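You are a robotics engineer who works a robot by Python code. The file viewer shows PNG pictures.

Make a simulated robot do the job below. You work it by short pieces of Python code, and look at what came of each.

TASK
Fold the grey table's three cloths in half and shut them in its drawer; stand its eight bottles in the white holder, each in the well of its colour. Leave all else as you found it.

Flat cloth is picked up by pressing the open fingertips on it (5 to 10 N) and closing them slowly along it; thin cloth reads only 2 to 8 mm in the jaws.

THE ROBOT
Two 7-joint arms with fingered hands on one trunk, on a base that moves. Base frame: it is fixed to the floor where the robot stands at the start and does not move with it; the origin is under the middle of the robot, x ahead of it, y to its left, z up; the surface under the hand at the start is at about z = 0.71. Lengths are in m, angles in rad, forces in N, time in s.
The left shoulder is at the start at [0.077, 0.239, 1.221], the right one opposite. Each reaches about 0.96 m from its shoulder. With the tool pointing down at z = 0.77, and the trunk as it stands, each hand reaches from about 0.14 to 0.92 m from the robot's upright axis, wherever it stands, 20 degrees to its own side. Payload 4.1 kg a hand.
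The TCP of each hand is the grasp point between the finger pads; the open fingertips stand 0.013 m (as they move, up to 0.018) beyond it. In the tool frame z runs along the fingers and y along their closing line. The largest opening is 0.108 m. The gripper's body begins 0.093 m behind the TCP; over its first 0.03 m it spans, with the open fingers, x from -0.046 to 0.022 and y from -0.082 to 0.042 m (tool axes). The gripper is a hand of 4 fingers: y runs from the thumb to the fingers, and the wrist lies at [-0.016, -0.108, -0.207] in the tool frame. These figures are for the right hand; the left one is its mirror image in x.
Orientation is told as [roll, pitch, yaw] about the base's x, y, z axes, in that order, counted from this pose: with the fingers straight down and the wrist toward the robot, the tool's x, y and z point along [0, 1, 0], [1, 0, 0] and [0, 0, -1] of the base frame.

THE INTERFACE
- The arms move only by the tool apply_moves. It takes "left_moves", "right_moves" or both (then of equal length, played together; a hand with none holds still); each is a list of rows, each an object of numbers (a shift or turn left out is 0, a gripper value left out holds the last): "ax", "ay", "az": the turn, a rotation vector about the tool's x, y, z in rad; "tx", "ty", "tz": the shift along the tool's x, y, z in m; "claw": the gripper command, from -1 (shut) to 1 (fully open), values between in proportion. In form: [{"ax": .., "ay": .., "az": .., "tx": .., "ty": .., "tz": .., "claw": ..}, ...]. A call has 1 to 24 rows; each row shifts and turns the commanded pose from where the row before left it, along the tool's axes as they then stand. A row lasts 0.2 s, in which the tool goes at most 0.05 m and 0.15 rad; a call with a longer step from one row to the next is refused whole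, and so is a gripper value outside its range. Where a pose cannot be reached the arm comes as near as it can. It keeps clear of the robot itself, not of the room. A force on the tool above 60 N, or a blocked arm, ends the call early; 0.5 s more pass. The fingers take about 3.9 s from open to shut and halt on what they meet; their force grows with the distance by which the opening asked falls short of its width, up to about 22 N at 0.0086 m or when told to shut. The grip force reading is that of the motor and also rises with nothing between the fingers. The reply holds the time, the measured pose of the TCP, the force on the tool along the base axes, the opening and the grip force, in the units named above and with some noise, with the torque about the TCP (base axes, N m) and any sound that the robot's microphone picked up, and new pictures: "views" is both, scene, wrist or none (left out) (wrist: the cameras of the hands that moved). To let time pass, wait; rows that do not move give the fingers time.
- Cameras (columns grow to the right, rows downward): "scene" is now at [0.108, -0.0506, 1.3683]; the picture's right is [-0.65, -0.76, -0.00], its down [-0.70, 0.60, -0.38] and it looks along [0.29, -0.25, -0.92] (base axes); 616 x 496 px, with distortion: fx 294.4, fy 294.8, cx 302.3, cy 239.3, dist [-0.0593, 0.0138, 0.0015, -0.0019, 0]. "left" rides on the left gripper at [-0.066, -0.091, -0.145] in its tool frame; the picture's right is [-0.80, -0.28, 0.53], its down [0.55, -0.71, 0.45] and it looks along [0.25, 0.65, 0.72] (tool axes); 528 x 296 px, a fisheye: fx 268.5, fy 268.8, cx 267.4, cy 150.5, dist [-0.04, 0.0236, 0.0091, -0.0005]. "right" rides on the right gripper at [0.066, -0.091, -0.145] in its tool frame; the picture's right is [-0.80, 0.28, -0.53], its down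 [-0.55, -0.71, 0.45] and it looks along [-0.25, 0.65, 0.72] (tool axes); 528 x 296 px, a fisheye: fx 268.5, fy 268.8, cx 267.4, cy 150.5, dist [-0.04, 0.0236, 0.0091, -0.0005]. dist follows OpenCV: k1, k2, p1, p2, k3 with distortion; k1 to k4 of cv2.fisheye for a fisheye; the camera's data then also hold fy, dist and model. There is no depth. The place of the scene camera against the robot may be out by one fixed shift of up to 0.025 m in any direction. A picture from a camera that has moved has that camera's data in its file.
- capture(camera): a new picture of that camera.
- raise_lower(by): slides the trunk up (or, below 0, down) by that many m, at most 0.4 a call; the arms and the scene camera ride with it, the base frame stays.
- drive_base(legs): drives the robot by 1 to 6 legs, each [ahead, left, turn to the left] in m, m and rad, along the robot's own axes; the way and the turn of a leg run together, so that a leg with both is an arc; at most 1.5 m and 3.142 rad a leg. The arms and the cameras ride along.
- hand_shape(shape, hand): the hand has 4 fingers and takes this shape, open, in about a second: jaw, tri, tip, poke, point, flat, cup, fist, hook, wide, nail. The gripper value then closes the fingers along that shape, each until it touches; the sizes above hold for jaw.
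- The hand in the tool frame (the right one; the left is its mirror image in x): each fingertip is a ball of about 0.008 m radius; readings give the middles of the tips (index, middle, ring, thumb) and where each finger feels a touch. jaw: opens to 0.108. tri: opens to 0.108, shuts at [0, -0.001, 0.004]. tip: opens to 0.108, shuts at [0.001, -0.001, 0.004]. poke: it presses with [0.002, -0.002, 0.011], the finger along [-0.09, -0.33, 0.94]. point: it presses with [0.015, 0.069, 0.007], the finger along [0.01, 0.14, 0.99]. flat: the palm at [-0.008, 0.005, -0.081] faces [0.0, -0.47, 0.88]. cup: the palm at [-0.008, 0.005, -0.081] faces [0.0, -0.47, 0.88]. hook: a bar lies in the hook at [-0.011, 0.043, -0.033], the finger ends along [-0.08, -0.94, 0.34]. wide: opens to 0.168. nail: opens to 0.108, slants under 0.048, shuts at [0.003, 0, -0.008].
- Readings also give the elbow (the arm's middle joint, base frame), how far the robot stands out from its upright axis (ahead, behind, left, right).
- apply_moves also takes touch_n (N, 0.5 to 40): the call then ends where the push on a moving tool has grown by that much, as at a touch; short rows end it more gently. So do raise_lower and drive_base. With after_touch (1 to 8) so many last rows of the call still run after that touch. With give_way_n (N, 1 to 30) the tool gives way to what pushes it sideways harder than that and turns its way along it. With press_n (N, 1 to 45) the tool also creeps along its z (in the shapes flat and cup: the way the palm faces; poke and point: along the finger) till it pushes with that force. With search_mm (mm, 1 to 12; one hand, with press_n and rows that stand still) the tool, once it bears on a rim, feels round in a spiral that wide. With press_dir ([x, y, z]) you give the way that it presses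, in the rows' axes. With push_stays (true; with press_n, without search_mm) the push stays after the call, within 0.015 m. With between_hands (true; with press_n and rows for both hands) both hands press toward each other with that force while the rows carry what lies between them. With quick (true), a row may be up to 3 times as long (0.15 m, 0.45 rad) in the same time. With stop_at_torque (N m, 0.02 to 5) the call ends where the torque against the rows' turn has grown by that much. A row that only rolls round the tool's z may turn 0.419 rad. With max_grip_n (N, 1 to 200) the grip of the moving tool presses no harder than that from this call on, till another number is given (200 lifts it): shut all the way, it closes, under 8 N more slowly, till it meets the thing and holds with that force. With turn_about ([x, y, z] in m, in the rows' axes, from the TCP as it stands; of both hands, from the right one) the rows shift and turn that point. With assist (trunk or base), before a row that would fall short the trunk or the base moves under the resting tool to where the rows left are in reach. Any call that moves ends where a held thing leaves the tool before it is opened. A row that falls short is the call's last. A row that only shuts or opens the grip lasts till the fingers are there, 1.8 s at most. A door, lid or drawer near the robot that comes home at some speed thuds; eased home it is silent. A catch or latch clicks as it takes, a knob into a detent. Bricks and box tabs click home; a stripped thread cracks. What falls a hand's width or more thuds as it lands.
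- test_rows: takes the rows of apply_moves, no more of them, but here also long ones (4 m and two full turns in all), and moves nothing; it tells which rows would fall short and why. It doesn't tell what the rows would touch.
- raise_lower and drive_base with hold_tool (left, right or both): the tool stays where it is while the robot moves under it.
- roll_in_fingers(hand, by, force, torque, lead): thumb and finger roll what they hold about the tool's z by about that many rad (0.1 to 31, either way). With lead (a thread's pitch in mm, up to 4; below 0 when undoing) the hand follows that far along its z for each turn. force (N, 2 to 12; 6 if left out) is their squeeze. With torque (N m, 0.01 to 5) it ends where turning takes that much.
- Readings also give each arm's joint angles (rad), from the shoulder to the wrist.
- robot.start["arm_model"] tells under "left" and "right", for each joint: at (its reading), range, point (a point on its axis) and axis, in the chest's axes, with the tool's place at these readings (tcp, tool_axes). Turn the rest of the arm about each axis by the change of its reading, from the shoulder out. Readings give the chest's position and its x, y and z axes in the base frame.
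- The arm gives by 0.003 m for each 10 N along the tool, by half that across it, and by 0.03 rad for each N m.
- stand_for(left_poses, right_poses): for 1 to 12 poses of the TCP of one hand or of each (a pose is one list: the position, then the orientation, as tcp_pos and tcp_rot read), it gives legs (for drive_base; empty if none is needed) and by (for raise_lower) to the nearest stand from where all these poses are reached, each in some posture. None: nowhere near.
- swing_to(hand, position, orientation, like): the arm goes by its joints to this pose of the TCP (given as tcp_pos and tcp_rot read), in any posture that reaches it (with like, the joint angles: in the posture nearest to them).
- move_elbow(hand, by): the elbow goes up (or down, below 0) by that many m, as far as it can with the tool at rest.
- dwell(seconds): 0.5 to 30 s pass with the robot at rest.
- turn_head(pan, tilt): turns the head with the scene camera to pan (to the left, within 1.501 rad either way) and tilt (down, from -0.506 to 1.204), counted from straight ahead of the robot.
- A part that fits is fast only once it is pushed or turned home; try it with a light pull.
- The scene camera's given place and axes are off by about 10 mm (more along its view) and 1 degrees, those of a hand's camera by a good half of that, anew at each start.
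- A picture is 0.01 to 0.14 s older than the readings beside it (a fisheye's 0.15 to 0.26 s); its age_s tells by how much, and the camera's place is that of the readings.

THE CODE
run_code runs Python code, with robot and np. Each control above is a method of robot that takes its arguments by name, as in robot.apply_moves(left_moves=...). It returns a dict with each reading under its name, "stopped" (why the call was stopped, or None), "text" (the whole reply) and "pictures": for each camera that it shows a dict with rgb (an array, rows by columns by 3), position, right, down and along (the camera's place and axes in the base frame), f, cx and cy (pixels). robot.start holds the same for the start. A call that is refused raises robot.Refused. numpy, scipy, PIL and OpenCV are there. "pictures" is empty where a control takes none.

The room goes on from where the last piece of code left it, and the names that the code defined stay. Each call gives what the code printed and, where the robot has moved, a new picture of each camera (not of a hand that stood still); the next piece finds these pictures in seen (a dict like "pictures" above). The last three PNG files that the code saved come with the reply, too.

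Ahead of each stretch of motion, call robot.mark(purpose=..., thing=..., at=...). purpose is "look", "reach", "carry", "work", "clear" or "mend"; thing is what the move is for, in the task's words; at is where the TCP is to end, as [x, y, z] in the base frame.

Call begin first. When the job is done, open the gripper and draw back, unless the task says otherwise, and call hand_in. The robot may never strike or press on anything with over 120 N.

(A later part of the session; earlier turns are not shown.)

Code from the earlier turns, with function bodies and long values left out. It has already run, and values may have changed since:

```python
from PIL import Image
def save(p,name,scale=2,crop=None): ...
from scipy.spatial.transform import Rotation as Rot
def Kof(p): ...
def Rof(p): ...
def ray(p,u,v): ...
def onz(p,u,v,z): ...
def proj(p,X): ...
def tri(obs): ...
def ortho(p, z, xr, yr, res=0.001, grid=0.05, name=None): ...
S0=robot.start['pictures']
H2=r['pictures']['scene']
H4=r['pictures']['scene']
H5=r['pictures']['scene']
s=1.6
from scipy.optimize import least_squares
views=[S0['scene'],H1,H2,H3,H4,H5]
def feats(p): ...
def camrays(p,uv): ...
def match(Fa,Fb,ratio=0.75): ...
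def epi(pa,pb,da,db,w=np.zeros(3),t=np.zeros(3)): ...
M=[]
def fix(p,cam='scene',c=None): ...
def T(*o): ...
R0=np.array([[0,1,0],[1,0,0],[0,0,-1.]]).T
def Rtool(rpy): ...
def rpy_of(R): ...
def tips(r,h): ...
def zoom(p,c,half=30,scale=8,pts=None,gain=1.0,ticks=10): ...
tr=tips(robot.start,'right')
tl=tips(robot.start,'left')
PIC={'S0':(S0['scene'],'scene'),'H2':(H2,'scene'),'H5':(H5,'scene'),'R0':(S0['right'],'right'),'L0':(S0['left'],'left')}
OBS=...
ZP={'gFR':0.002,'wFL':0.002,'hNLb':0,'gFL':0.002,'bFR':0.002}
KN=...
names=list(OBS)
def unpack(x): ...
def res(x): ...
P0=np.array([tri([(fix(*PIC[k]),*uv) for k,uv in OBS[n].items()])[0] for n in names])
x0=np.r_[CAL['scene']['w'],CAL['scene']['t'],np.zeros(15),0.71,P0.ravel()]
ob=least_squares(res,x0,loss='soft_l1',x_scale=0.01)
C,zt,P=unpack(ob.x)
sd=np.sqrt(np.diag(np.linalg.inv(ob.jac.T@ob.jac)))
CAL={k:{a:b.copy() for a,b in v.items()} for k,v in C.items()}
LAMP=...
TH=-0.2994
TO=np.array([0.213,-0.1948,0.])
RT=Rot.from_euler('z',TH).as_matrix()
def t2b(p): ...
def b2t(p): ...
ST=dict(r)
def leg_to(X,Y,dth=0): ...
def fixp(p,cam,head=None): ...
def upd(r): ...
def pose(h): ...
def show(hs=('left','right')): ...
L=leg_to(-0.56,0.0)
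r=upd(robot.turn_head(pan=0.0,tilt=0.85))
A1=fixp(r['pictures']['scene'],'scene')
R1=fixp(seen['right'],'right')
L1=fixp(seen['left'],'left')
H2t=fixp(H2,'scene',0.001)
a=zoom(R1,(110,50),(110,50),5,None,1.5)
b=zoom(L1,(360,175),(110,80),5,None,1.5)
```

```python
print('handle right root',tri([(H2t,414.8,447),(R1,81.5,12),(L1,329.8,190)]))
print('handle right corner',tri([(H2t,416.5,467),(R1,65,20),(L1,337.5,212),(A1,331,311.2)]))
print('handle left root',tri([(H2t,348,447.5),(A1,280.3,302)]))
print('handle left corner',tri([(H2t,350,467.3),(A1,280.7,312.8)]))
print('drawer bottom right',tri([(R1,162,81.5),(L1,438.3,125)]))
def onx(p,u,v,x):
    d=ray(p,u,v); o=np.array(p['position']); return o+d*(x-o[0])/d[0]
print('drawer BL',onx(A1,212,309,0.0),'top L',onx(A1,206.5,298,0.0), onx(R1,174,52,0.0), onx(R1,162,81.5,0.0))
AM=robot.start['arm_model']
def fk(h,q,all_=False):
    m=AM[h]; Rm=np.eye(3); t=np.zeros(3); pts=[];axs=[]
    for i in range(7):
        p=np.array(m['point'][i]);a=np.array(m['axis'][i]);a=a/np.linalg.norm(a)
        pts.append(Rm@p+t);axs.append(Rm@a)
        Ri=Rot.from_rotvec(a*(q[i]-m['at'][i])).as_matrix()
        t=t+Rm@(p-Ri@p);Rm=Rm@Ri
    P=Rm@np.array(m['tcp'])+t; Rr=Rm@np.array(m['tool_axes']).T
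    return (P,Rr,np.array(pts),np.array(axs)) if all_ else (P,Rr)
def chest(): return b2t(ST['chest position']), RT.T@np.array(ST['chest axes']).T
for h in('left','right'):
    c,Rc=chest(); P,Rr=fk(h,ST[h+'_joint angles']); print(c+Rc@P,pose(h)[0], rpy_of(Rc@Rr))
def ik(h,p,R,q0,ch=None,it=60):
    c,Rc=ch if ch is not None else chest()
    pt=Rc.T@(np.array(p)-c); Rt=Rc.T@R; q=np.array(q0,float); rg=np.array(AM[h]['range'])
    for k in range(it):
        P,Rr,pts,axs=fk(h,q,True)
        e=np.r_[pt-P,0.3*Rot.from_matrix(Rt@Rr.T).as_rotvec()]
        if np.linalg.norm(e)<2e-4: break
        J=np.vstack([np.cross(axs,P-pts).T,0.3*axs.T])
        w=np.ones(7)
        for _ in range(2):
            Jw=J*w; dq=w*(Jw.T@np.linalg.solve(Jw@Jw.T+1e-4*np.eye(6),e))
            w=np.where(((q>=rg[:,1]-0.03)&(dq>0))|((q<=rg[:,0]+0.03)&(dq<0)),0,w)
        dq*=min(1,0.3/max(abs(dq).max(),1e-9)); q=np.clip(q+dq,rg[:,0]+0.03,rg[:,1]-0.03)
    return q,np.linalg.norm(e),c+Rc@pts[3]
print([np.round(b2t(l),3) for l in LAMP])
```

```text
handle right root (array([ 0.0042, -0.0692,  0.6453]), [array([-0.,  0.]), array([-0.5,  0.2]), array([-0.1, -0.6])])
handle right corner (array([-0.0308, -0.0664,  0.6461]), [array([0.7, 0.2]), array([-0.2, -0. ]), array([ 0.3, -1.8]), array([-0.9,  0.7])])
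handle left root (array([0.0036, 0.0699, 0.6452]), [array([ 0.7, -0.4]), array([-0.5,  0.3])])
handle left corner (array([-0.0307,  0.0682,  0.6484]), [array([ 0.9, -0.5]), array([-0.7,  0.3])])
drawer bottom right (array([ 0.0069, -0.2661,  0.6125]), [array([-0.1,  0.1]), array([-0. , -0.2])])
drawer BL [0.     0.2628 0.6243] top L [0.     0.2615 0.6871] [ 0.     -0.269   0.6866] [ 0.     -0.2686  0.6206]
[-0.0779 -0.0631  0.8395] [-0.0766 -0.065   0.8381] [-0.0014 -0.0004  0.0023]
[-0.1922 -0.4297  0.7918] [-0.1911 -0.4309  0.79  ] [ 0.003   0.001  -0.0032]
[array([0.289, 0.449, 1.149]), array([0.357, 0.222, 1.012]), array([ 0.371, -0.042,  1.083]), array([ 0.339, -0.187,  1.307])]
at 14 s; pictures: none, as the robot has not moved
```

```python
from scipy.spatial.transform import Slerp
from scipy.ndimage import gaussian_filter1d
def RR(pitch=0,yaw=0,roll=0):
    # pitch>0: fingers tilt forward (toward tool +y); in table frame; degrees
    return Rot.from_euler('z',yaw,degrees=True).as_matrix()@Rot.from_euler('x',roll,degrees=True).as_matrix()@Rot.from_euler('y',-pitch,degrees=True).as_matrix()@R0
def cl(w): return float(np.clip(2*w/0.108-1,-1,1))
def dense(start,wps,v,w,blend):
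    # start: {h:(p,R)}, wps: {h:[(p,R),...]} equal length -> dense timed path
    hs=list(wps); n=len(wps[hs[0]])
    P={h:np.array([start[h][0]]+[x[0] for x in wps[h]],float) for h in hs}
    Q={h:Rot.from_matrix([start[h][1]]+[x[1] for x in wps[h]]) for h in hs}
    vs=np.broadcast_to(v,(n,))
    d=np.array([max(max(np.linalg.norm(P[h][i+1]-P[h][i])/vs[i],(Q[h][i].inv()*Q[h][i+1]).magnitude()/w) for h in hs) for i in range(n)])+1e-3
    tk=np.r_[0,np.cumsum(d)]
    pad=2.2*blend; N=max(1,int(np.ceil(tk[-1]+2*pad*0.7)))
    tt=np.linspace(-pad-4,tk[-1]+pad+4,int((tk[-1]+2*pad+8)*20)); dt=tt[1]-tt[0]; tc=np.clip(tt,0,tk[-1])
    ts=np.linspace(-pad*0.7,tk[-1]+pad*0.7,N+1)[1:]
    out={}
    for h in hs:
        p=np.array([np.interp(tc,tk,P[h][:,k]) for k in range(3)]).T
        q=Slerp(tk,Q[h])(tc).as_quat()
        for i in range(1,len(q)):
            if q[i]@q[i-1]<0: q[i]=-q[i]
        if blend>0: p=gaussian_filter1d(p,blend/dt,axis=0,mode='nearest'); q=gaussian_filter1d(q,blend/dt,axis=0,mode='nearest')
        ps=np.array([np.interp(ts,tt,p[:,k]) for k in range(3)]).T; qs=np.array([np.interp(ts,tt,q[:,k]) for k in range(4)]).T
        Rs=Rot.from_quat(qs).as_matrix(); ps[-1]=P[h][-1]; Rs[-1]=Q[h][-1].as_matrix()
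        out[h]=list(zip(ps,Rs))
    return out
def torows(p,R,seq,claw=None):
    rows=[]
    for i,(p2,R2) in enumerate(seq):
        t=R.T@(np.array(p2)-p); a=Rot.from_matrix(R.T@R2).as_rotvec()
        row=dict(tx=float(t[0]),ty=float(t[1]),tz=float(t[2]),ax=float(a[0]),ay=float(a[1]),az=float(a[2]))
        c=claw[i] if isinstance(claw,(list,np.ndarray)) else claw
        if c is not None: row['claw']=float(c)
        rows.append(row); p,R=np.array(p2),R2
    return rows
LOG=[]
def go(left=None,right=None,v=0.04,w=0.13,blend=0.7,cl_l=None,cl_r=None,views='none',hold=0,**kw):
    wps={h:x for h,x in(('left',left),('right',right)) if x is not None}
    st={h:pose(h) for h in wps}; D=dense(st,wps,v,w,blend)
    rows={h:torows(*st[h],D[h]+[D[h][-1]]*hold,cl_l if h=='left' else cl_r) for h in wps}
    n=len(next(iter(rows.values())))
    k=int(np.ceil(n/24)); m=int(np.ceil(n/k))
    for i in range(0,n,m):
        a={h+'_moves':rows[h][i:i+m] for h in rows}
        r=upd(robot.apply_moves(**a,views=(views if i+m>=n else 'none'),**kw)); LOG.append(r)
        if r['stopped']: print('STOPPED',r['stopped']); break
    return r
def test(left=None,right=None):
    a={h+'_moves':torows(*pose(h),x) for h,x in(('left',left),('right',right)) if x is not None}
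    r=robot.test_rows(**a); print(r['text']); return r
def sim(h,wps,q0=None,ch=None,start=None):
    q=np.array(ST[h+'_joint angles']) if q0 is None else q0
    D=dense({h:start or pose(h)},{h:wps},0.03,0.1,0)[h]; worst=0
    for p,R in D:
        q,e,el=ik(h,p,R,q,ch); worst=max(worst,e)
    print(h,'worst err %.4f'%worst,'q',np.round(q,2),'elbow',np.round(el,2)); return q
Rh=RR(40); bar=np.array([-0.032,0.0,0.646])
pre=bar-Rh[:,2]*0.07
for pull in (0.2,0.26,0.32):
    test(left=[(pre,Rh),(bar,Rh),(bar-[pull,0,0],Rh)]); sim('left',[(pre,Rh),(bar,Rh),(bar-[pull,0,0],Rh)])
    test(right=[(pre,Rh),(bar,Rh),(bar-[pull,0,0],Rh)]); sim('right',[(pre,Rh),(bar,Rh),(bar-[pull,0,0],Rh)])
```

```text
every row is in reach
left fingertips at the last pose, as now bent (base frame): [[0.035, -0.149, 0.683], [0.041, -0.131, 0.683], [0.044, -0.113, 0.687], [-0.05, -0.106, 0.606]]
left worst err 0.0000 q [-0.07  0.3  -1.39  1.44 -1.46 -1.31  1.97] elbow [-0.51  0.32  0.85]
every row is in reach
right fingertips at the last pose, as now bent (base frame): [[0.041, -0.132, 0.683], [0.036, -0.15, 0.683], [0.028, -0.167, 0.686], [-0.054, -0.119, 0.606]]
right worst err 0.0001 q [-0.51  0.07 -0.75  1.46 -2.13 -0.72  2.12] elbow [-0.66 -0.23  0.87]
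every row is in reach
left fingertips at the last pose, as now bent (base frame): [[-0.022, -0.131, 0.683], [-0.016, -0.113, 0.683], [-0.013, -0.095, 0.686], [-0.108, -0.088, 0.606]]
left worst err 0.0000 q [-0.16  0.31 -1.45  1.44 -1.53 -1.37  2.  ] elbow [-0.55  0.32  0.85]
every row is in reach
right fingertips at the last pose, as now bent (base frame): [[-0.017, -0.114, 0.683], [-0.021, -0.132, 0.683], [-0.029, -0.149, 0.686], [-0.112, -0.101, 0.606]]
right worst err 0.0001 q [-0.59  0.12 -0.82  1.47 -2.19 -0.81  2.17] elbow [-0.69 -0.25  0.89]
left hand would fall short: row 3 (row 3: the arm would meet the robot's body; short by 0.006 m and 0.0 rad; the last pose is in reach with the trunk moved by 0.1 m; with assist the robot looks for a place from which the rows are in reach)
left fingertips at the last pose, as now bent (base frame): [[-0.079, -0.113, 0.683], [-0.074, -0.095, 0.683], [-0.07, -0.078, 0.686], [-0.165, -0.07, 0.606]]
left worst err 0.0000 q [-0.23  0.31 -1.51  1.42 -1.61 -1.44  2.03] elbow [-0.58  0.32  0.86]
right hand would fall short: row 3 (row 3: the arm would meet the robot's body; short by 0.011 m and 0.0 rad; the last pose is in reach with the trunk moved by 0.1 m; with assist the robot looks for a place from which the rows are in reach)
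right fingertips at the last pose, as now bent (base frame): [[-0.074, -0.096, 0.682], [-0.079, -0.115, 0.683], [-0.087, -0.131, 0.686], [-0.169, -0.084, 0.605]]
right worst err 0.0001 q [-0.67  0.17 -0.88  1.46 -2.25 -0.91  2.23] elbow [-0.72 -0.26  0.91]
at 14 s; pictures: scene
```

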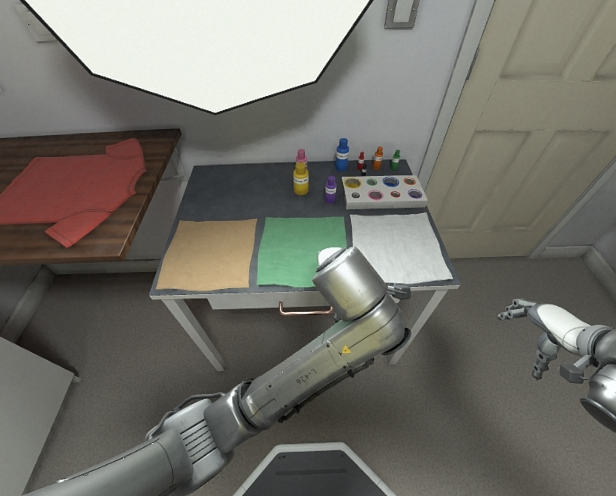

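```python
robot.mark(purpose="reach",thing="drawer handle",at=list(t2b(bar)))
pre=bar-Rh[:,2]*0.05
r=go(left=[(bar-Rh[:,2]*0.09+[0,0,0.01],Rh),(pre,Rh)],v=0.014,w=0.075,cl_l=cl(0.03))
show(('left',)); print(ST['left_fingertips'])
def cap(cam): 
    r=robot.capture(camera=cam); return fixp(r['pictures'][cam],cam)
def tipsT(h):
    p,R=pose(h); return p+np.array(ST[h+'_fingertips'])@R.T
L2=cap('left')
pts=np.array([[-0.032,y,0.646] for y in np.linspace(-0.06,0.06,7)]+[[0.003,-0.069,0.646],[0.003,0.069,0.646]])
Image.fromarray(zoom(L2,(300,170),(150,120),4,np.vstack([proj(L2,pts),proj(L2,tipsT('left'))]),1.5,ticks=20)).save('a.png')
```

```text
t 17.6 stopped: None | base [-0.5615 -0.001 ] 0.0024 chest z 1.2196
  left [-0.065   0.0007  0.6849] rpy [ 0.003 -0.702 -0.005] F [-0.2 -0.4 -1. ] w 0.0297 g 0.1 elb [-0.405  0.316  0.853] q [0.187, 0.286, -1.264, 1.44, -1.192, -1.173, 1.852]
[[-0.008, 0.0224, 0.0041], [0.0098, 0.0224, 0.0038], [0.0271, 0.0234, 0.0005], [0.0014, -0.023, 0.0025]]
at 18 s; pictures: scene, left, a.png
```

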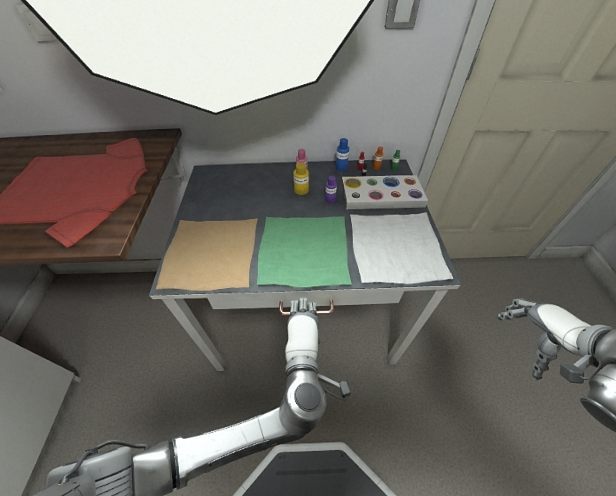

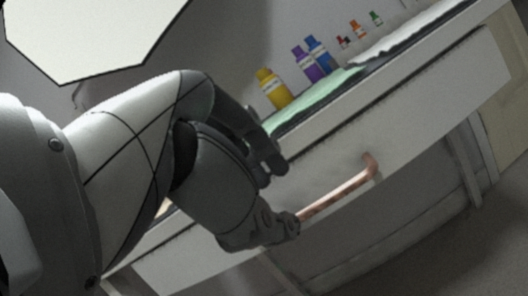

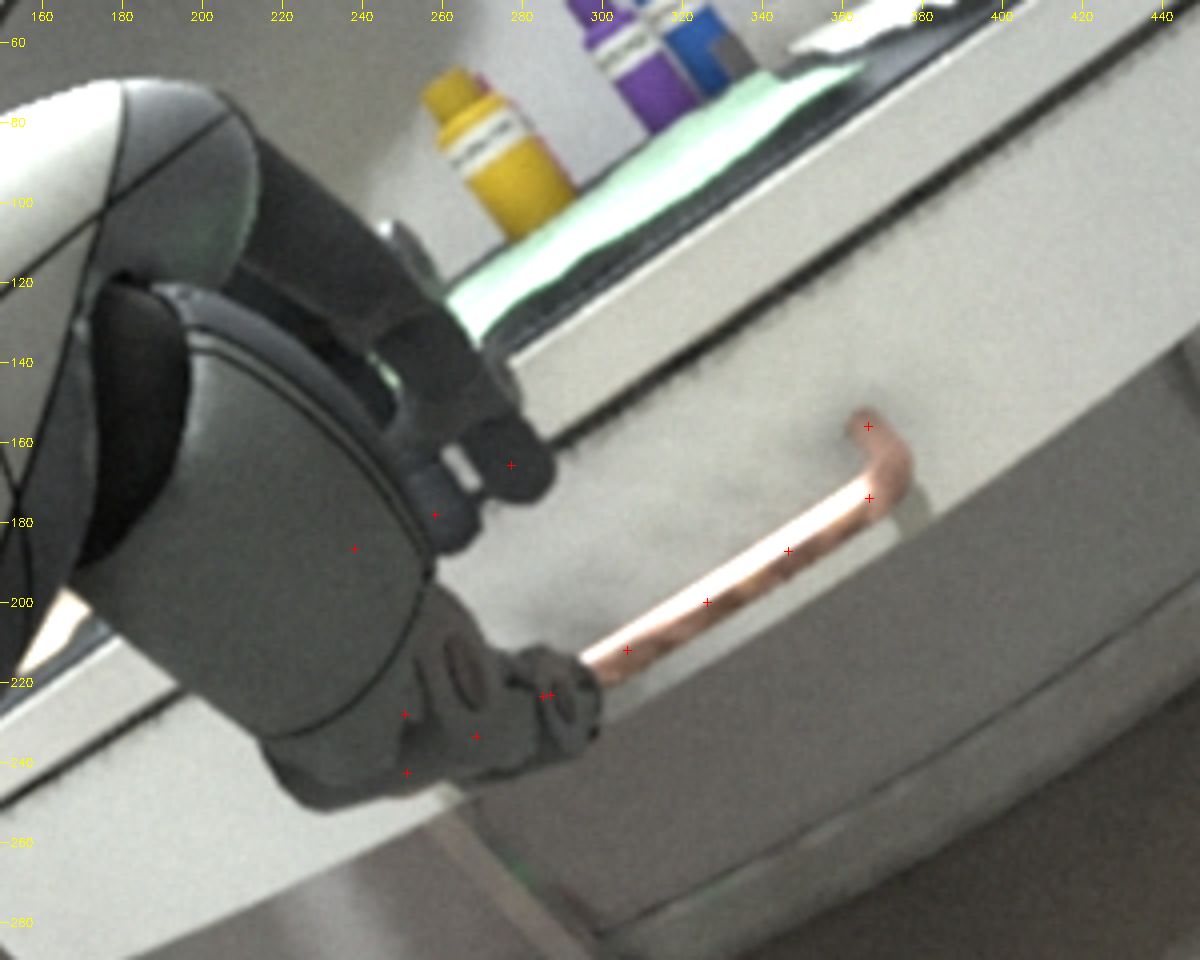

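```python
A2=fixp(seen['scene'],'scene')
r=go(left=[(bar+Rh[:,2]*0.002,Rh)],v=0.012,blend=0.5,touch_n=8); show(('left',))
r=upd(robot.apply_moves(left_moves=[dict(claw=-1)])); show(('left',)); print(r['text'])
```

```text
t 20.3 stopped: None | base [-0.5614 -0.0011] 0.0024 chest z 1.2196
  left [-0.0313 -0.0001  0.6449] rpy [-0.005 -0.7    0.001] F [-0.9 -1.3 -0.8] w 0.0297 g 0.2 elb [-0.383  0.297  0.855] q [0.246, 0.239, -1.253, 1.229, -1.215, -1.103, 2.004]
t 22.4 stopped: None | base [-0.5613 -0.0011] 0.0024 chest z 1.2196
  left [-0.0295 -0.0004  0.6434] rpy [ 0.002 -0.696  0.001] F [ 2. -2.  0.] w 0.0057 g 23.1 elb [-0.382  0.295  0.854] q [0.248, 0.232, -1.251, 1.222, -1.21, -1.105, 1.998]
  > left_touch: [[-0.0081, 0.0052, 0.0006], [0.0096, 0.005, 0.0011], [0.0279, 0.0057, -0.0013], [-0.0015, -0.0035, -0.0005]]
t: 22.4
left_tcp_pos: [0.1847, -0.1865, 0.6434]
left_tcp_rot: [0.002, -0.696, -0.298]
left_ft_force: [1.3, -2.5, 0.0]
left_mean force: [-0.63, -1.39, -0.48]
left_moment: [0.33, -0.09, 0.03]
left_gripper_width: 0.0057
left_finger_force: 23.1
left_shape: jaw
left_fingertips: [[-0.0082, 0.0091, 0.0036], [0.0104, 0.0084, 0.0037], [0.0271, 0.0113, -0.0005], [-0.0018, -0.0091, 0.0016]]
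left_touch: [[-0.0081, 0.0052, 0.0006], [0.0096, 0.005, 0.0011], [0.0279, 0.0057, -0.0013], [-0.0015, -0.0035, -0.0005]]
left_joint angles: [0.248, 0.232, -1.251, 1.222, -1.21, -1.105, 1.998]
left_elbow: [-0.065, 0.2, 0.854]
right_tcp_pos: [-0.0966, -0.5504, 0.79]
right_tcp_rot: [0.005, 0.003, -0.3]
right_ft_force: [-0.3, -0.9, 0.5]
right_mean force: [-0.34, -0.9, 0.5]
right_moment: [0.35, -0.02, 0.18]
right_gripper_width: 0.1079
right_finger_force: 0.0
right_shape: jaw
right_fingertips: [[0.0087, 0.0604, 0.0038], [-0.0104, 0.0624, 0.0046], [-0.0282, 0.0618, -0.0006], [-0.007, -0.0612, 0.0022]]
right_joint angles: [-0.525, 0.935, -0.117, 2.347, 0.368, -0.967, 0.639]
right_elbow: [-0.545, -0.522, 1.017]
left joints allow a turn about the tool's z of: [2.618, -0.873]
trunk travel left (down, up): [-0.727, 0.213]
robot x, y, heading: [-0.3237, -0.0303, -0.297]
stands out: [0.56, 0.29, 0.37, 0.62]
chest position: [-0.3199, -0.0323, 1.2196]
chest axes: [[0.9561, -0.2932, -0.0021], [0.2932, 0.9561, 0.0018], [0.0015, -0.0023, 1.0]]
head pan, tilt: [-0.002, 0.852]
at 22 s; pictures: scene, left
```

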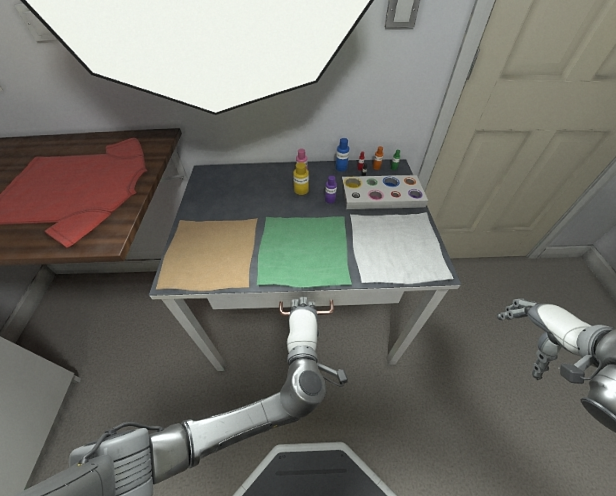

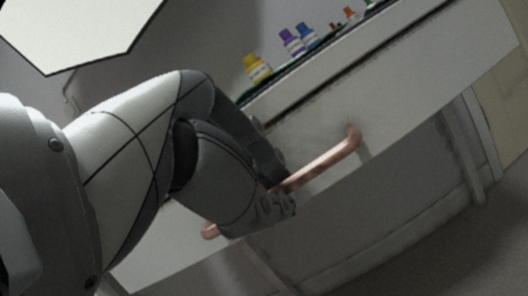

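```python
p0,Rg=pose('left'); HG=(p0.copy(),Rg.copy())
robot.mark(purpose="work",thing="drawer",at=list(t2b(p0-[0.29,0,0])))
r=go(left=[(p0-[0.17,0,0],Rg)],v=0.016,blend=1.0); show(('left',))
if not r['stopped'] and ST['left_gripper_width']>0.004:
    r=go(left=[(p0-[0.295,0,0],Rg)],v=0.012,blend=0.3,touch_n=14); show(('left',))
A3=cap('scene'); Image.fromarray(zoom(A3,(306,350),(170,100),3,None,1.4,ticks=20)).save('a.png')
```

```text
t 25.7 stopped: None | base [-0.5614 -0.001 ] 0.0024 chest z 1.2198
  left [-0.1962 -0.0005  0.6428] rpy [ 0.002 -0.698 -0.001] F [13.8 -2.9 -3.6] w 0.0056 g 22.1 elb [-0.483  0.322  0.845] q [0.003, 0.295, -1.396, 1.415, -1.386, -1.302, 1.977]
  > left_touch: [[-0.0072, 0.0065, 0.0012], [0.0095, 0.0052, 0.0011], [0.0278, 0.0071, -0.0008], [-0.0014, -0.0031, 0.0005]]
t 31.3 stopped: None | base [-0.5613 -0.0011] 0.0024 chest z 1.2192
  left [-0.3248 -0.0006  0.643 ] rpy [ 0.002 -0.698  0.001] F [13.9  0.2 -0.4] w 0.0067 g 22.4 elb [-0.558  0.326  0.851] q [-0.173, 0.312, -1.518, 1.426, -1.545, -1.447, 2.019]
  > left_touch: [[-0.0089, 0.0048, 0.0009], [0.0098, 0.0055, 0.0011], [0.0282, 0.0064, -0.001], [-0.0003, -0.004, 0.0]]
at 31 s; pictures: scene, left, a.png
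```

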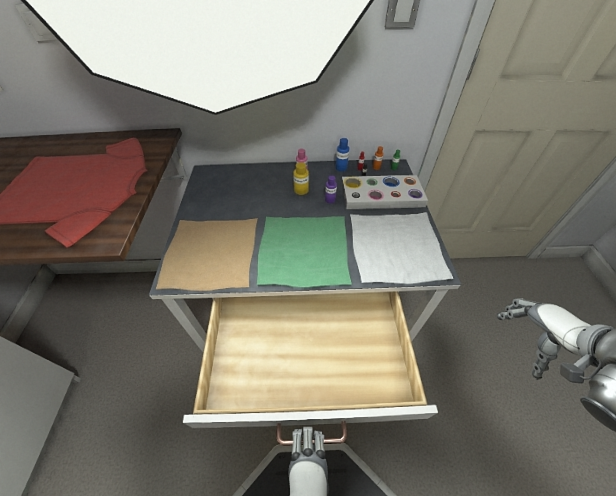

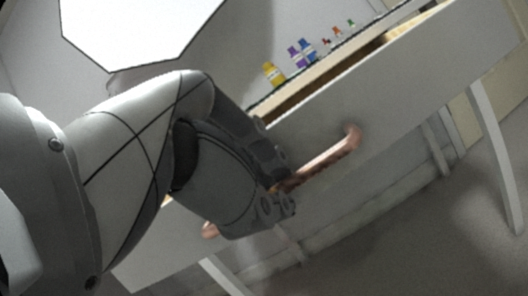

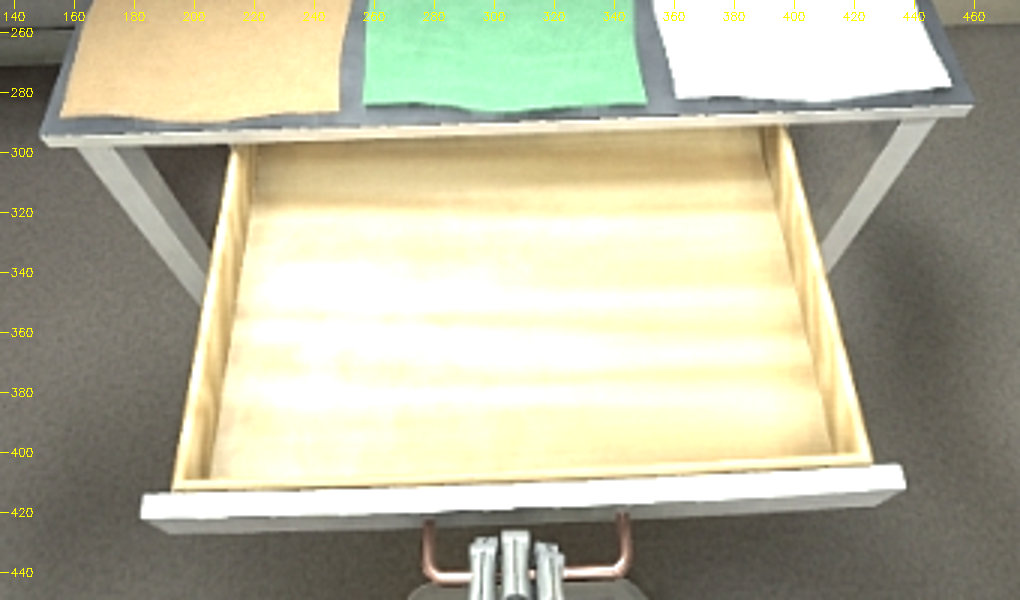

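```python
a=zoom(A3,(205,400),(30,30),9,None,1.0); b=zoom(A3,(415,395),(30,30),9,None,1.0)
Image.fromarray(np.hstack([a,b])).save('a.png')
ortho(A3,0.625,(-0.36,0.12),(-0.33,0.33),res=0.0007,name='b.png')
ortho(A3,0.712,(-0.03,0.31),(-0.43,0.43),res=0.0007,name='c.png');
for z in(0.67,0.68): print(z,onz(A3,193,412.5,z),onz(A3,426,403.5,z),onz(A3,197,409,z),onz(A3,421,400,z))
for z in(0.62,0.63): print(z,onz(A3,205,408,z),onz(A3,413,400,z),onz(A3,220.5,300,z),onz(A3,389,294,z))
print(onz(A3,182.5,414,0.687),onz(A3,182.5,421.5,0.687))
```

```text
0.67 [-0.2682  0.2491  0.67  ] [-0.2677 -0.2532  0.67  ] [-0.2616  0.2417  0.67  ] [-0.2603 -0.2441  0.67  ]
0.68 [-0.27    0.2457  0.68  ] [-0.2695 -0.2495  0.68  ] [-0.2634  0.2384  0.68  ] [-0.2622 -0.2406  0.68  ]
0.62 [-0.2506  0.24    0.62  ] [-0.2501 -0.2432  0.62  ] [0.0298 0.2444 0.62  ] [ 0.0311 -0.2452  0.62  ]
0.63 [-0.2525  0.2369  0.63  ] [-0.252  -0.2399  0.63  ] [0.0242 0.2413 0.63  ] [ 0.0255 -0.2419  0.63  ]
[-0.2737  0.265   0.687 ] [-0.2876  0.2619  0.687 ]
at 31 s; pictures: a.png, b.png, c.png
```

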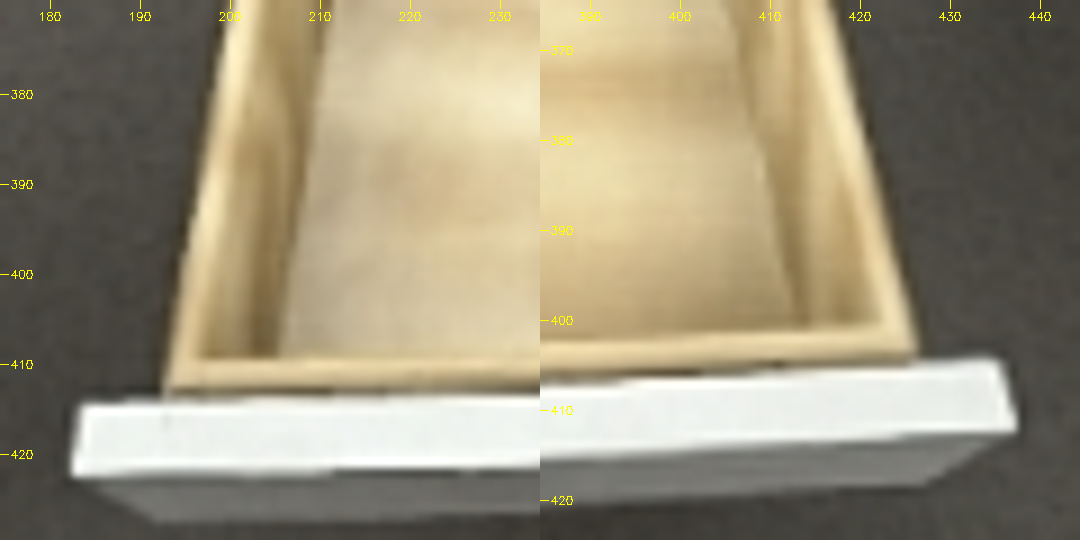

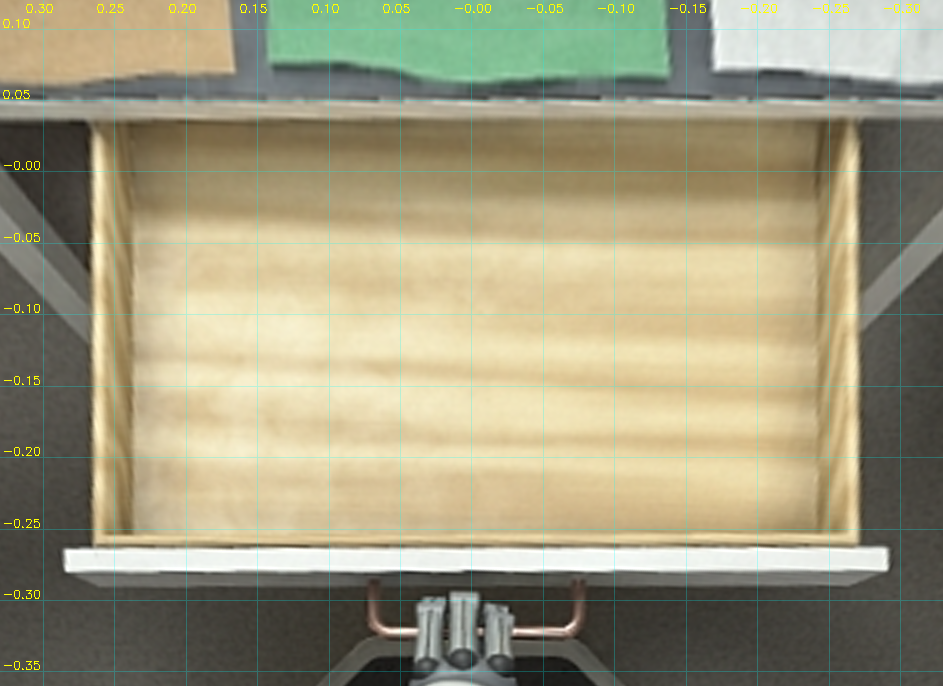

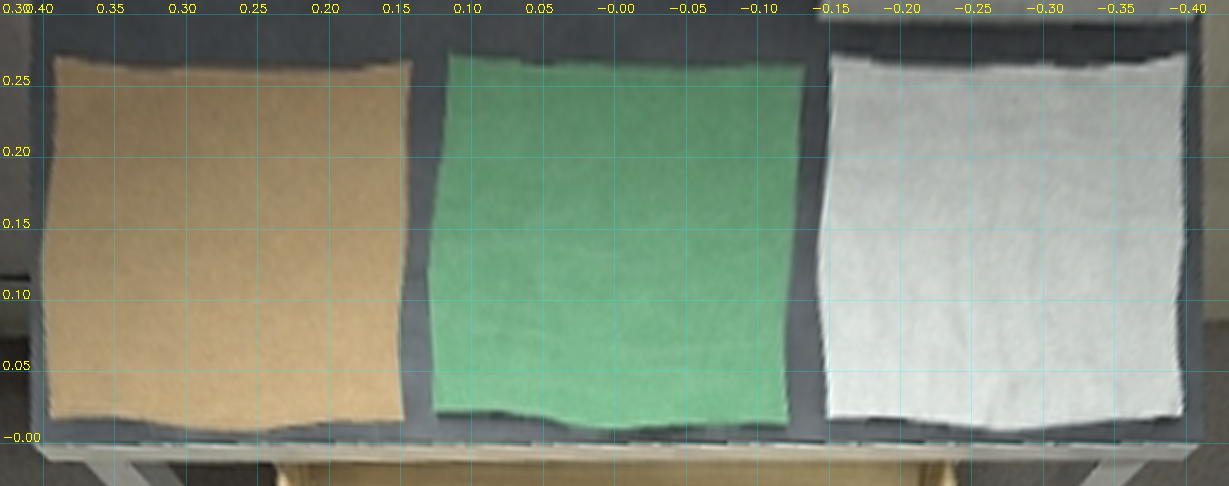

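```python
Rp=RR(2)
pl,Rl=pose('left'); pr,Rr_=pose('right')
for d in (0.1,0.09):
    gl=np.array([0.145,0.002+d,0.75]); gr=np.array([0.139,0.002-d,0.75])
    Lw=[(pl+[-0.008,0,0.05],Rl),(np.array([-0.28,0.04,0.77]),RR(30)),(gl,Rp),(gl-[0,0,0.028],Rp),(gl+[0,0,0.12],Rp),(np.array([-0.06,d,0.78]),RR(10)),(np.array([-0.21,d,0.645]),RR(5))]
    Rw=[(pr+[0.0,0.02,0.0],Rr_),(pr+[0.04,0.08,0.0],Rr_),(gr,Rp),(gr-[0,0,0.028],Rp),(gr+[0,0,0.12],Rp),(np.array([-0.06,-d,0.78]),RR(10)),(np.array([-0.21,-d,0.645]),RR(5))]
    test(left=Lw,right=Rw)
for k in range(3,8): sim('left',Lw[:k]); sim('right',Rw[:k])
```

```text
every row is in reach
left fingertips at the last pose, as now bent (base frame): [[0.044, -0.047, 0.643], [0.049, -0.029, 0.644], [0.056, -0.013, 0.647], [0.029, -0.035, 0.643]]
right fingertips at the last pose, as now bent (base frame): [[0.043, -0.237, 0.647], [0.039, -0.256, 0.647], [0.033, -0.273, 0.651], [-0.078, -0.217, 0.638]]
every row is in reach
left fingertips at the last pose, as now bent (base frame): [[0.041, -0.057, 0.643], [0.047, -0.039, 0.644], [0.054, -0.022, 0.647], [0.026, -0.044, 0.643]]
right fingertips at the last pose, as now bent (base frame): [[0.046, -0.228, 0.647], [0.042, -0.246, 0.647], [0.036, -0.263, 0.651], [-0.075, -0.207, 0.638]]
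left worst err 0.0000 q [ 0.63  0.34 -0.86  1.43  0.13 -1.18  1.  ] elbow [-0.23  0.32  0.94]
right worst err 0.0000 q [ 0.55  0.23 -0.68  1.43  0.03 -1.21  0.85] elbow [-0.26 -0.28  0.91]
left worst err 0.0000 q [ 0.62  0.32 -0.87  1.36  0.11 -1.11  1.02] elbow [-0.24  0.31  0.93]
right worst err 0.0000 q [ 0.53  0.22 -0.7   1.36  0.01 -1.14  0.86] elbow [-0.26 -0.28  0.91]
left worst err 0.0000 q [ 0.73  0.39 -0.77  1.67  0.25 -1.46  0.96] elbow [-0.2   0.33  0.97]
right worst err 0.0000 q [ 0.65  0.26 -0.61  1.66  0.12 -1.51  0.79] elbow [-0.23 -0.29  0.94]
left worst err 0.0000 q [ 0.25  0.46 -1.02  2.09 -0.3  -1.45  1.17] elbow [-0.37  0.38  0.88]
right worst err 0.0000 q [ 0.12  0.33 -0.86  2.07 -0.36 -1.4   0.96] elbow [-0.42 -0.34  0.85]
left worst err 0.0001 q [-0.05  0.5  -1.2   1.94 -0.6  -1.25  1.38] elbow [-0.5   0.4   0.87]
right worst err 0.0000 q [-0.21  0.38 -1.02  1.93 -0.64 -1.14  1.18] elbow [-0.56 -0.36  0.86]
at 31 s; pictures: scene
```

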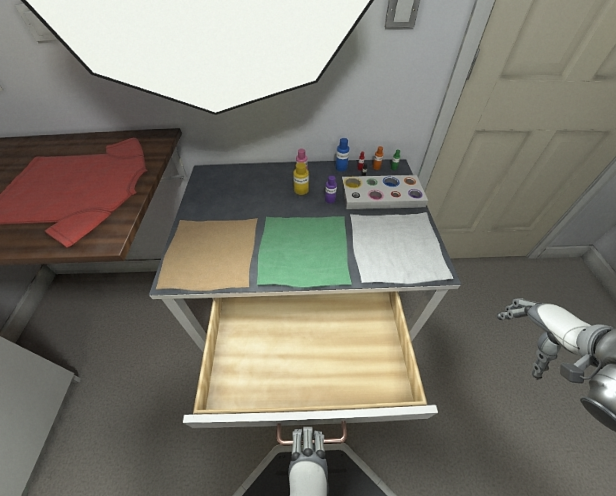

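```python
robot.mark(purpose="clear",thing="drawer handle",at=list(t2b(pl+[-0.008,0,0.05])))
r=upd(robot.apply_moves(left_moves=[dict(claw=cl(0.03))])); show(('left',))
HOPEN=pose('left')[0].copy()
pl,Rl=pose('left'); d=0.09
gl=np.array([0.145,0.002+d,0.745]); gr=np.array([0.139,0.002-d,0.745])
robot.mark(purpose="reach",thing="green cloth",at=list(t2b(gl-[0,0,0.02])))
Lw=[(pl+[-0.01,0,0.06],Rl),(np.array([-0.29,0.035,0.765]),RR(33)),(gl+[-0.06,0,0.025],Rp),(gl,Rp)]
Rw=[(pr+[0.01,0.02,0.0],Rr_),(pr+[0.04,0.07,0.0],Rr_),(gr+[-0.04,-0.03,0.025],Rp),(gr,Rp)]
st={h:pose(h) for h in('left','right')}; D=dense(st,{'left':Lw,'right':Rw},[0.022,0.035,0.042,0.025],0.13,0.7)
n=len(D['left']); print(n)
cL=[cl(0.03) if D['left'][i][0][2]<0.72 else cl(0.06) for i in range(n)]
r=upd(robot.apply_moves(left_moves=torows(*st['left'],D['left'],cL),right_moves=torows(*st['right'],D['right'],cl(0.06)),views='both')); show()
print(tipsT('left'),tipsT('right'))
def views3(r=None):
    src=seen if r is None else r['pictures']
    return {k:fixp(v,k) for k,v in src.items()}
V={k:cap(k) for k in('scene','left','right')}; G0=V
ims=[ortho(V[k],0.712,(-0.03,0.31),(-0.17,0.17),res=0.0008) for k in('left','scene','right')]
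Image.fromarray(np.hstack(ims)).save('a.png')
```

```text
t 34.7 stopped: None | base [-0.5614 -0.0011] 0.0024 chest z 1.2192
  left [-0.3234 -0.0001  0.6423] rpy [ 0.003 -0.7   -0.001] F [-2.2 -0.8  0.9] w 0.0287 g 0.1 elb [-0.557  0.326  0.851] q [-0.169, 0.312, -1.515, 1.422, -1.543, -1.443, 2.021]
  > left_touch: [-, [0.0089, 0.0438, -0.0014], -, -]
19
t 39.6 stopped: None | base [-0.5615 -0.001 ] 0.0024 chest z 1.2193
  left [0.1394 0.0942 0.7446] rpy [-0.005 -0.031  0.006] F [1.8 1.1 0.1] w 0.0569 g 0.1 elb [-0.244  0.321  0.93 ] q [0.6, 0.339, -0.841, 1.463, 0.112, -1.196, 1.004]
  right [ 0.1391 -0.0878  0.7456] rpy [-0.003 -0.035 -0.003] F [-0.4 -1.6  0.2] w 0.0604 g 0.0 elb [-0.263 -0.284  0.908] q [0.538, 0.227, -0.688, 1.442, 0.016, -1.215, 0.853]
[[0.1762 0.0853 0.7418]
 [0.1775 0.1056 0.7398]
 [0.1773 0.1225 0.744 ]
 [0.1015 0.0977 0.7408]] [[ 0.1769 -0.0794  0.7414]
 [ 0.1767 -0.0977  0.7434]
 [ 0.178  -0.1148  0.7469]
 [ 0.1011 -0.0917  0.7418]]
at 40 s; pictures: scene, right, left, a.png
```

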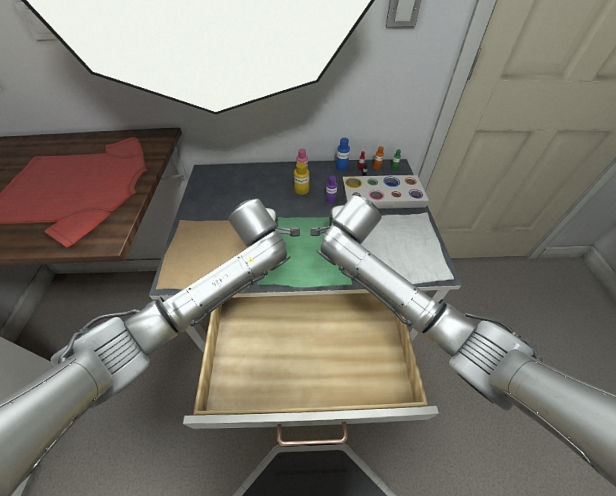

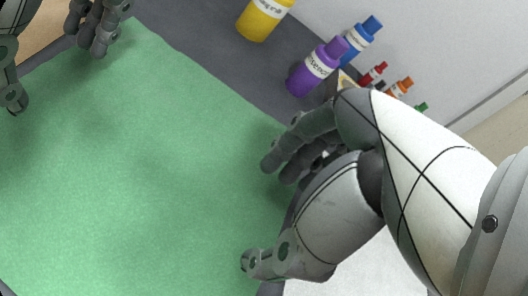

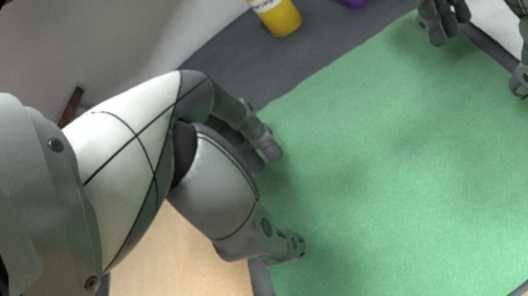

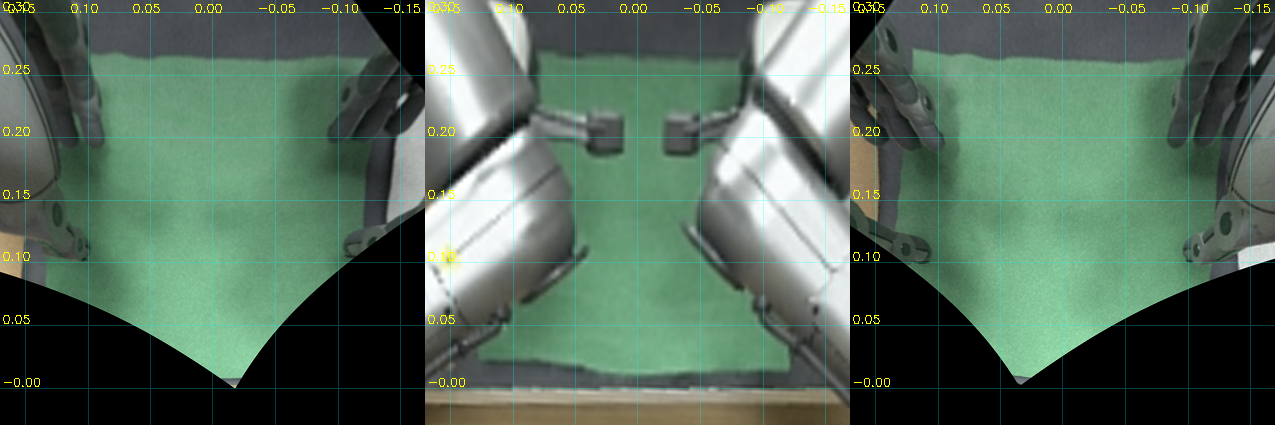

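```python
gl=np.array([0.143,0.092,0.7275]); gr=np.array([0.137,-0.088,0.7275])
robot.mark(purpose="work",thing="green cloth",at=list(t2b(gl)))
r=go(left=[(gl,Rp)],right=[(gr,Rp)],v=0.008,blend=0.4); show()
still=[dict() for _ in range(5)]
still=[dict(tz=0.0) for _ in range(5)]
r=upd(robot.apply_moves(left_moves=still,right_moves=still,press_n=7,push_stays=True)); show(); print(tipsT('left'),tipsT('right'))
```

```text
t 40.7 stopped: None | base [-0.5614 -0.0011] 0.0024 chest z 1.2193
  left [0.1435 0.091  0.7274] rpy [-0.003 -0.03  -0.003] F [0.3 1.1 0.9] w 0.0569 g 0.2 elb [-0.243  0.314  0.928] q [0.602, 0.321, -0.852, 1.401, 0.105, -1.143, 1.0]
  right [ 0.1369 -0.089   0.7267] rpy [-0.003 -0.035 -0.003] F [ 0.1 -1.1  1.9] w 0.0604 g 0.1 elb [-0.268 -0.283  0.904] q [0.522, 0.22, -0.696, 1.403, -0.002, -1.169, 0.862]
t 42.2 stopped: None | base [-0.5614 -0.0011] 0.0024 chest z 1.2194
  left [0.1432 0.0913 0.7236] rpy [-0.003 -0.028 -0.003] F [1.  0.6 6.3] w 0.0594 g 0.1 elb [-0.244  0.313  0.928] q [0.602, 0.318, -0.852, 1.386, 0.105, -1.133, 1.0]
  right [ 0.1371 -0.0887  0.7236] rpy [-0.004 -0.031 -0.001] F [-0.  -1.9  5.3] w 0.0604 g 0.1 elb [-0.268 -0.282  0.904] q [0.524, 0.216, -0.696, 1.389, 0.0, -1.161, 0.862]
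  > left_touch: [-, -, -, [-0.0001, -0.0425, 0.0119]]
[[0.1799 0.0821 0.7207]
 [0.1814 0.1024 0.7187]
 [0.1813 0.1193 0.723 ]
 [0.1051 0.0956 0.7205]] [[ 0.1748 -0.0803  0.7192]
 [ 0.1746 -0.0986  0.7213]
 [ 0.176  -0.1156  0.7248]
 [ 0.0991 -0.0927  0.7199]]
at 42 s; pictures: scene, right, left
```

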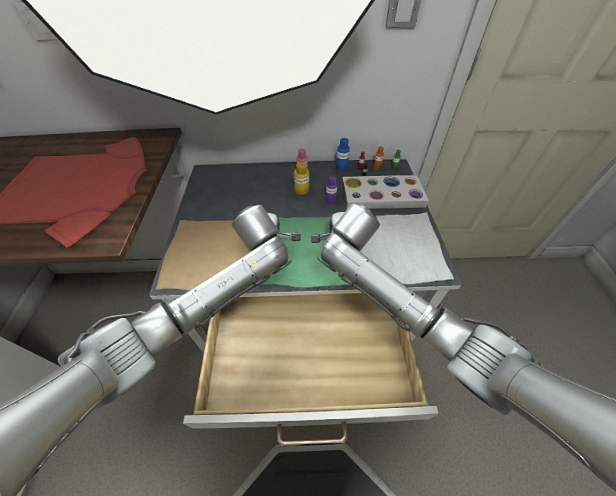

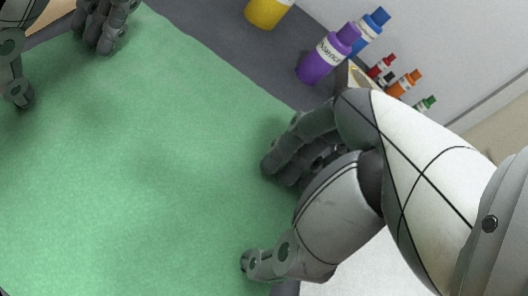

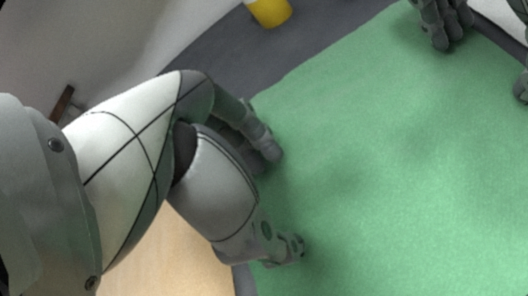

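```python
rows=[dict(claw=float(c)) for c in np.linspace(cl(0.06),-1,14)[1:]]+[dict(claw=-1.0)]*3
r=upd(robot.apply_moves(left_moves=rows,right_moves=rows,press_n=7)); show(); print(tipsT('left'),tipsT('right'))
V={k:cap(k) for k in('scene','left','right')}; G1=V
ims=[ortho(V[k],0.712,(-0.03,0.31),(-0.17,0.17),res=0.0008) for k in('left','scene','right')]
Image.fromarray(np.hstack(ims)).save('a.png')
```

```text
t 43.3 stopped: stopped in row 1 (left hand): the held thing left the tool; the commanded pose is now the measured one | base [-0.5613 -0.0011] 0.0024 chest z 1.2192
  left [0.143  0.091  0.7237] rpy [-0.003 -0.019 -0.003] F [2.3 0.5 2.9] w 0.054 g 0.0 elb [-0.243  0.312  0.928] q [0.604, 0.316, -0.85, 1.388, 0.113, -1.14, 0.995]
  right [ 0.1366 -0.0888  0.7232] rpy [-0.004 -0.024 -0.001] F [-0.7 -0.8  1. ] w 0.0452 g 11.3 elb [-0.267 -0.281  0.905] q [0.525, 0.216, -0.696, 1.389, 0.007, -1.168, 0.857]
  > stopped in row 1 (left hand): the held thing left the tool; the commanded pose is now the measured one
[[0.1779 0.0821 0.7205]
 [0.1782 0.1009 0.7204]
 [0.1787 0.1178 0.7231]
 [0.1094 0.094  0.7205]] [[ 0.165  -0.0801  0.7187]
 [ 0.1682 -0.0983  0.7201]
 [ 0.166  -0.1158  0.7234]
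 [ 0.1098 -0.0907  0.7207]]
at 44 s; pictures: scene, right, left, a.png
```

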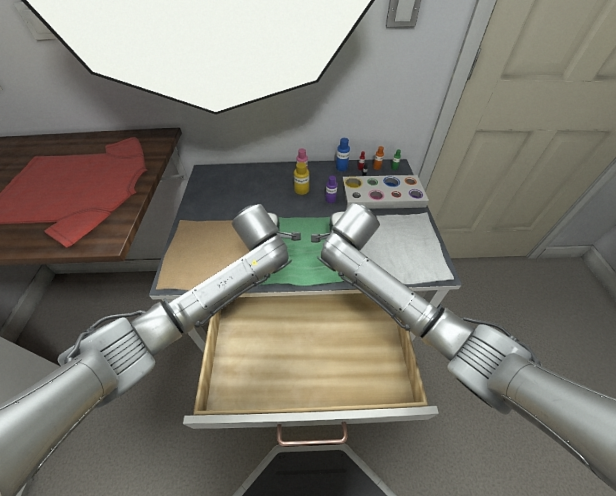

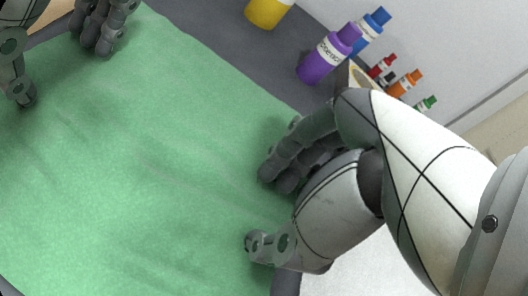

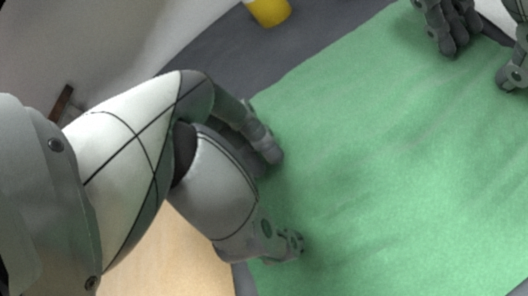

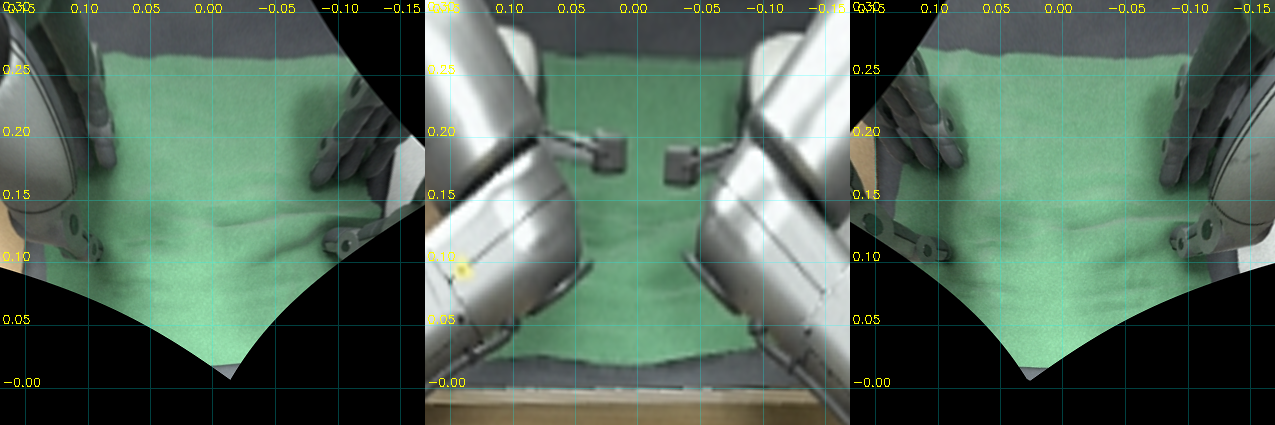

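```python
r=upd(robot.capture(camera='left')); print(r['text'][:900])
```

```text
taken
at 44 s; pictures: none, as the robot has not moved
```

```python
def tiltrows(h,pitch,n,claws):
    p,R=pose(h); Rt=RR(pitch); sl=Slerp([0,1],Rot.from_matrix([R,Rt]))
    seq=[(p,sl(min(1,(i+1)/n)).as_matrix()) for i in range(len(claws))]
    return torows(p,R,seq,list(claws))
cL=[cl(0.054)]*5+[cl(w) for w in (0.05,0.046,0.042,0.038,0.034,0.03)]
cR=[cl(0.045)]*5+[cl(w) for w in (0.045,0.045,0.042,0.038,0.034,0.03)]
r=upd(robot.apply_moves(left_moves=tiltrows('left',-1.0,3,cL),right_moves=tiltrows('right',-1.0,3,cR),press_n=8)); show(); print(tipsT('left'),tipsT('right'))
V={k:cap(k) for k in('scene','left','right')}; G2=V
ims=[ortho(V[k],0.712,(-0.03,0.31),(-0.17,0.17),res=0.0008) for k in('left','scene','right')]
Image.fromarray(np.hstack(ims)).save('a.png')
```

```text
t 47.8 stopped: None | base [-0.5613 -0.0011] 0.0024 chest z 1.2194
  left [0.1444 0.0908 0.723 ] rpy [-0.009  0.002  0.001] F [7.1 0.9 6.8] w 0.0285 g 4.0 elb [-0.24   0.309  0.93 ] q [0.616, 0.311, -0.845, 1.372, 0.14, -1.147, 0.983]
  right [ 0.1388 -0.0883  0.7222] rpy [0.005 0.    0.001] F [ 4.5 -1.2  7.8] w 0.0306 g 2.1 elb [-0.262 -0.279  0.908] q [0.539, 0.213, -0.686, 1.37, 0.042, -1.173, 0.841]
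[[0.1685 0.082  0.7191]
 [0.1643 0.1009 0.7201]
 [0.1636 0.119  0.7214]
 [0.1328 0.0896 0.7232]] [[ 0.1599 -0.0804  0.7178]
 [ 0.1625 -0.0986  0.7179]
 [ 0.1568 -0.1168  0.7224]
 [ 0.1219 -0.0892  0.7202]]
at 48 s; pictures: scene, right, left, a.png
```

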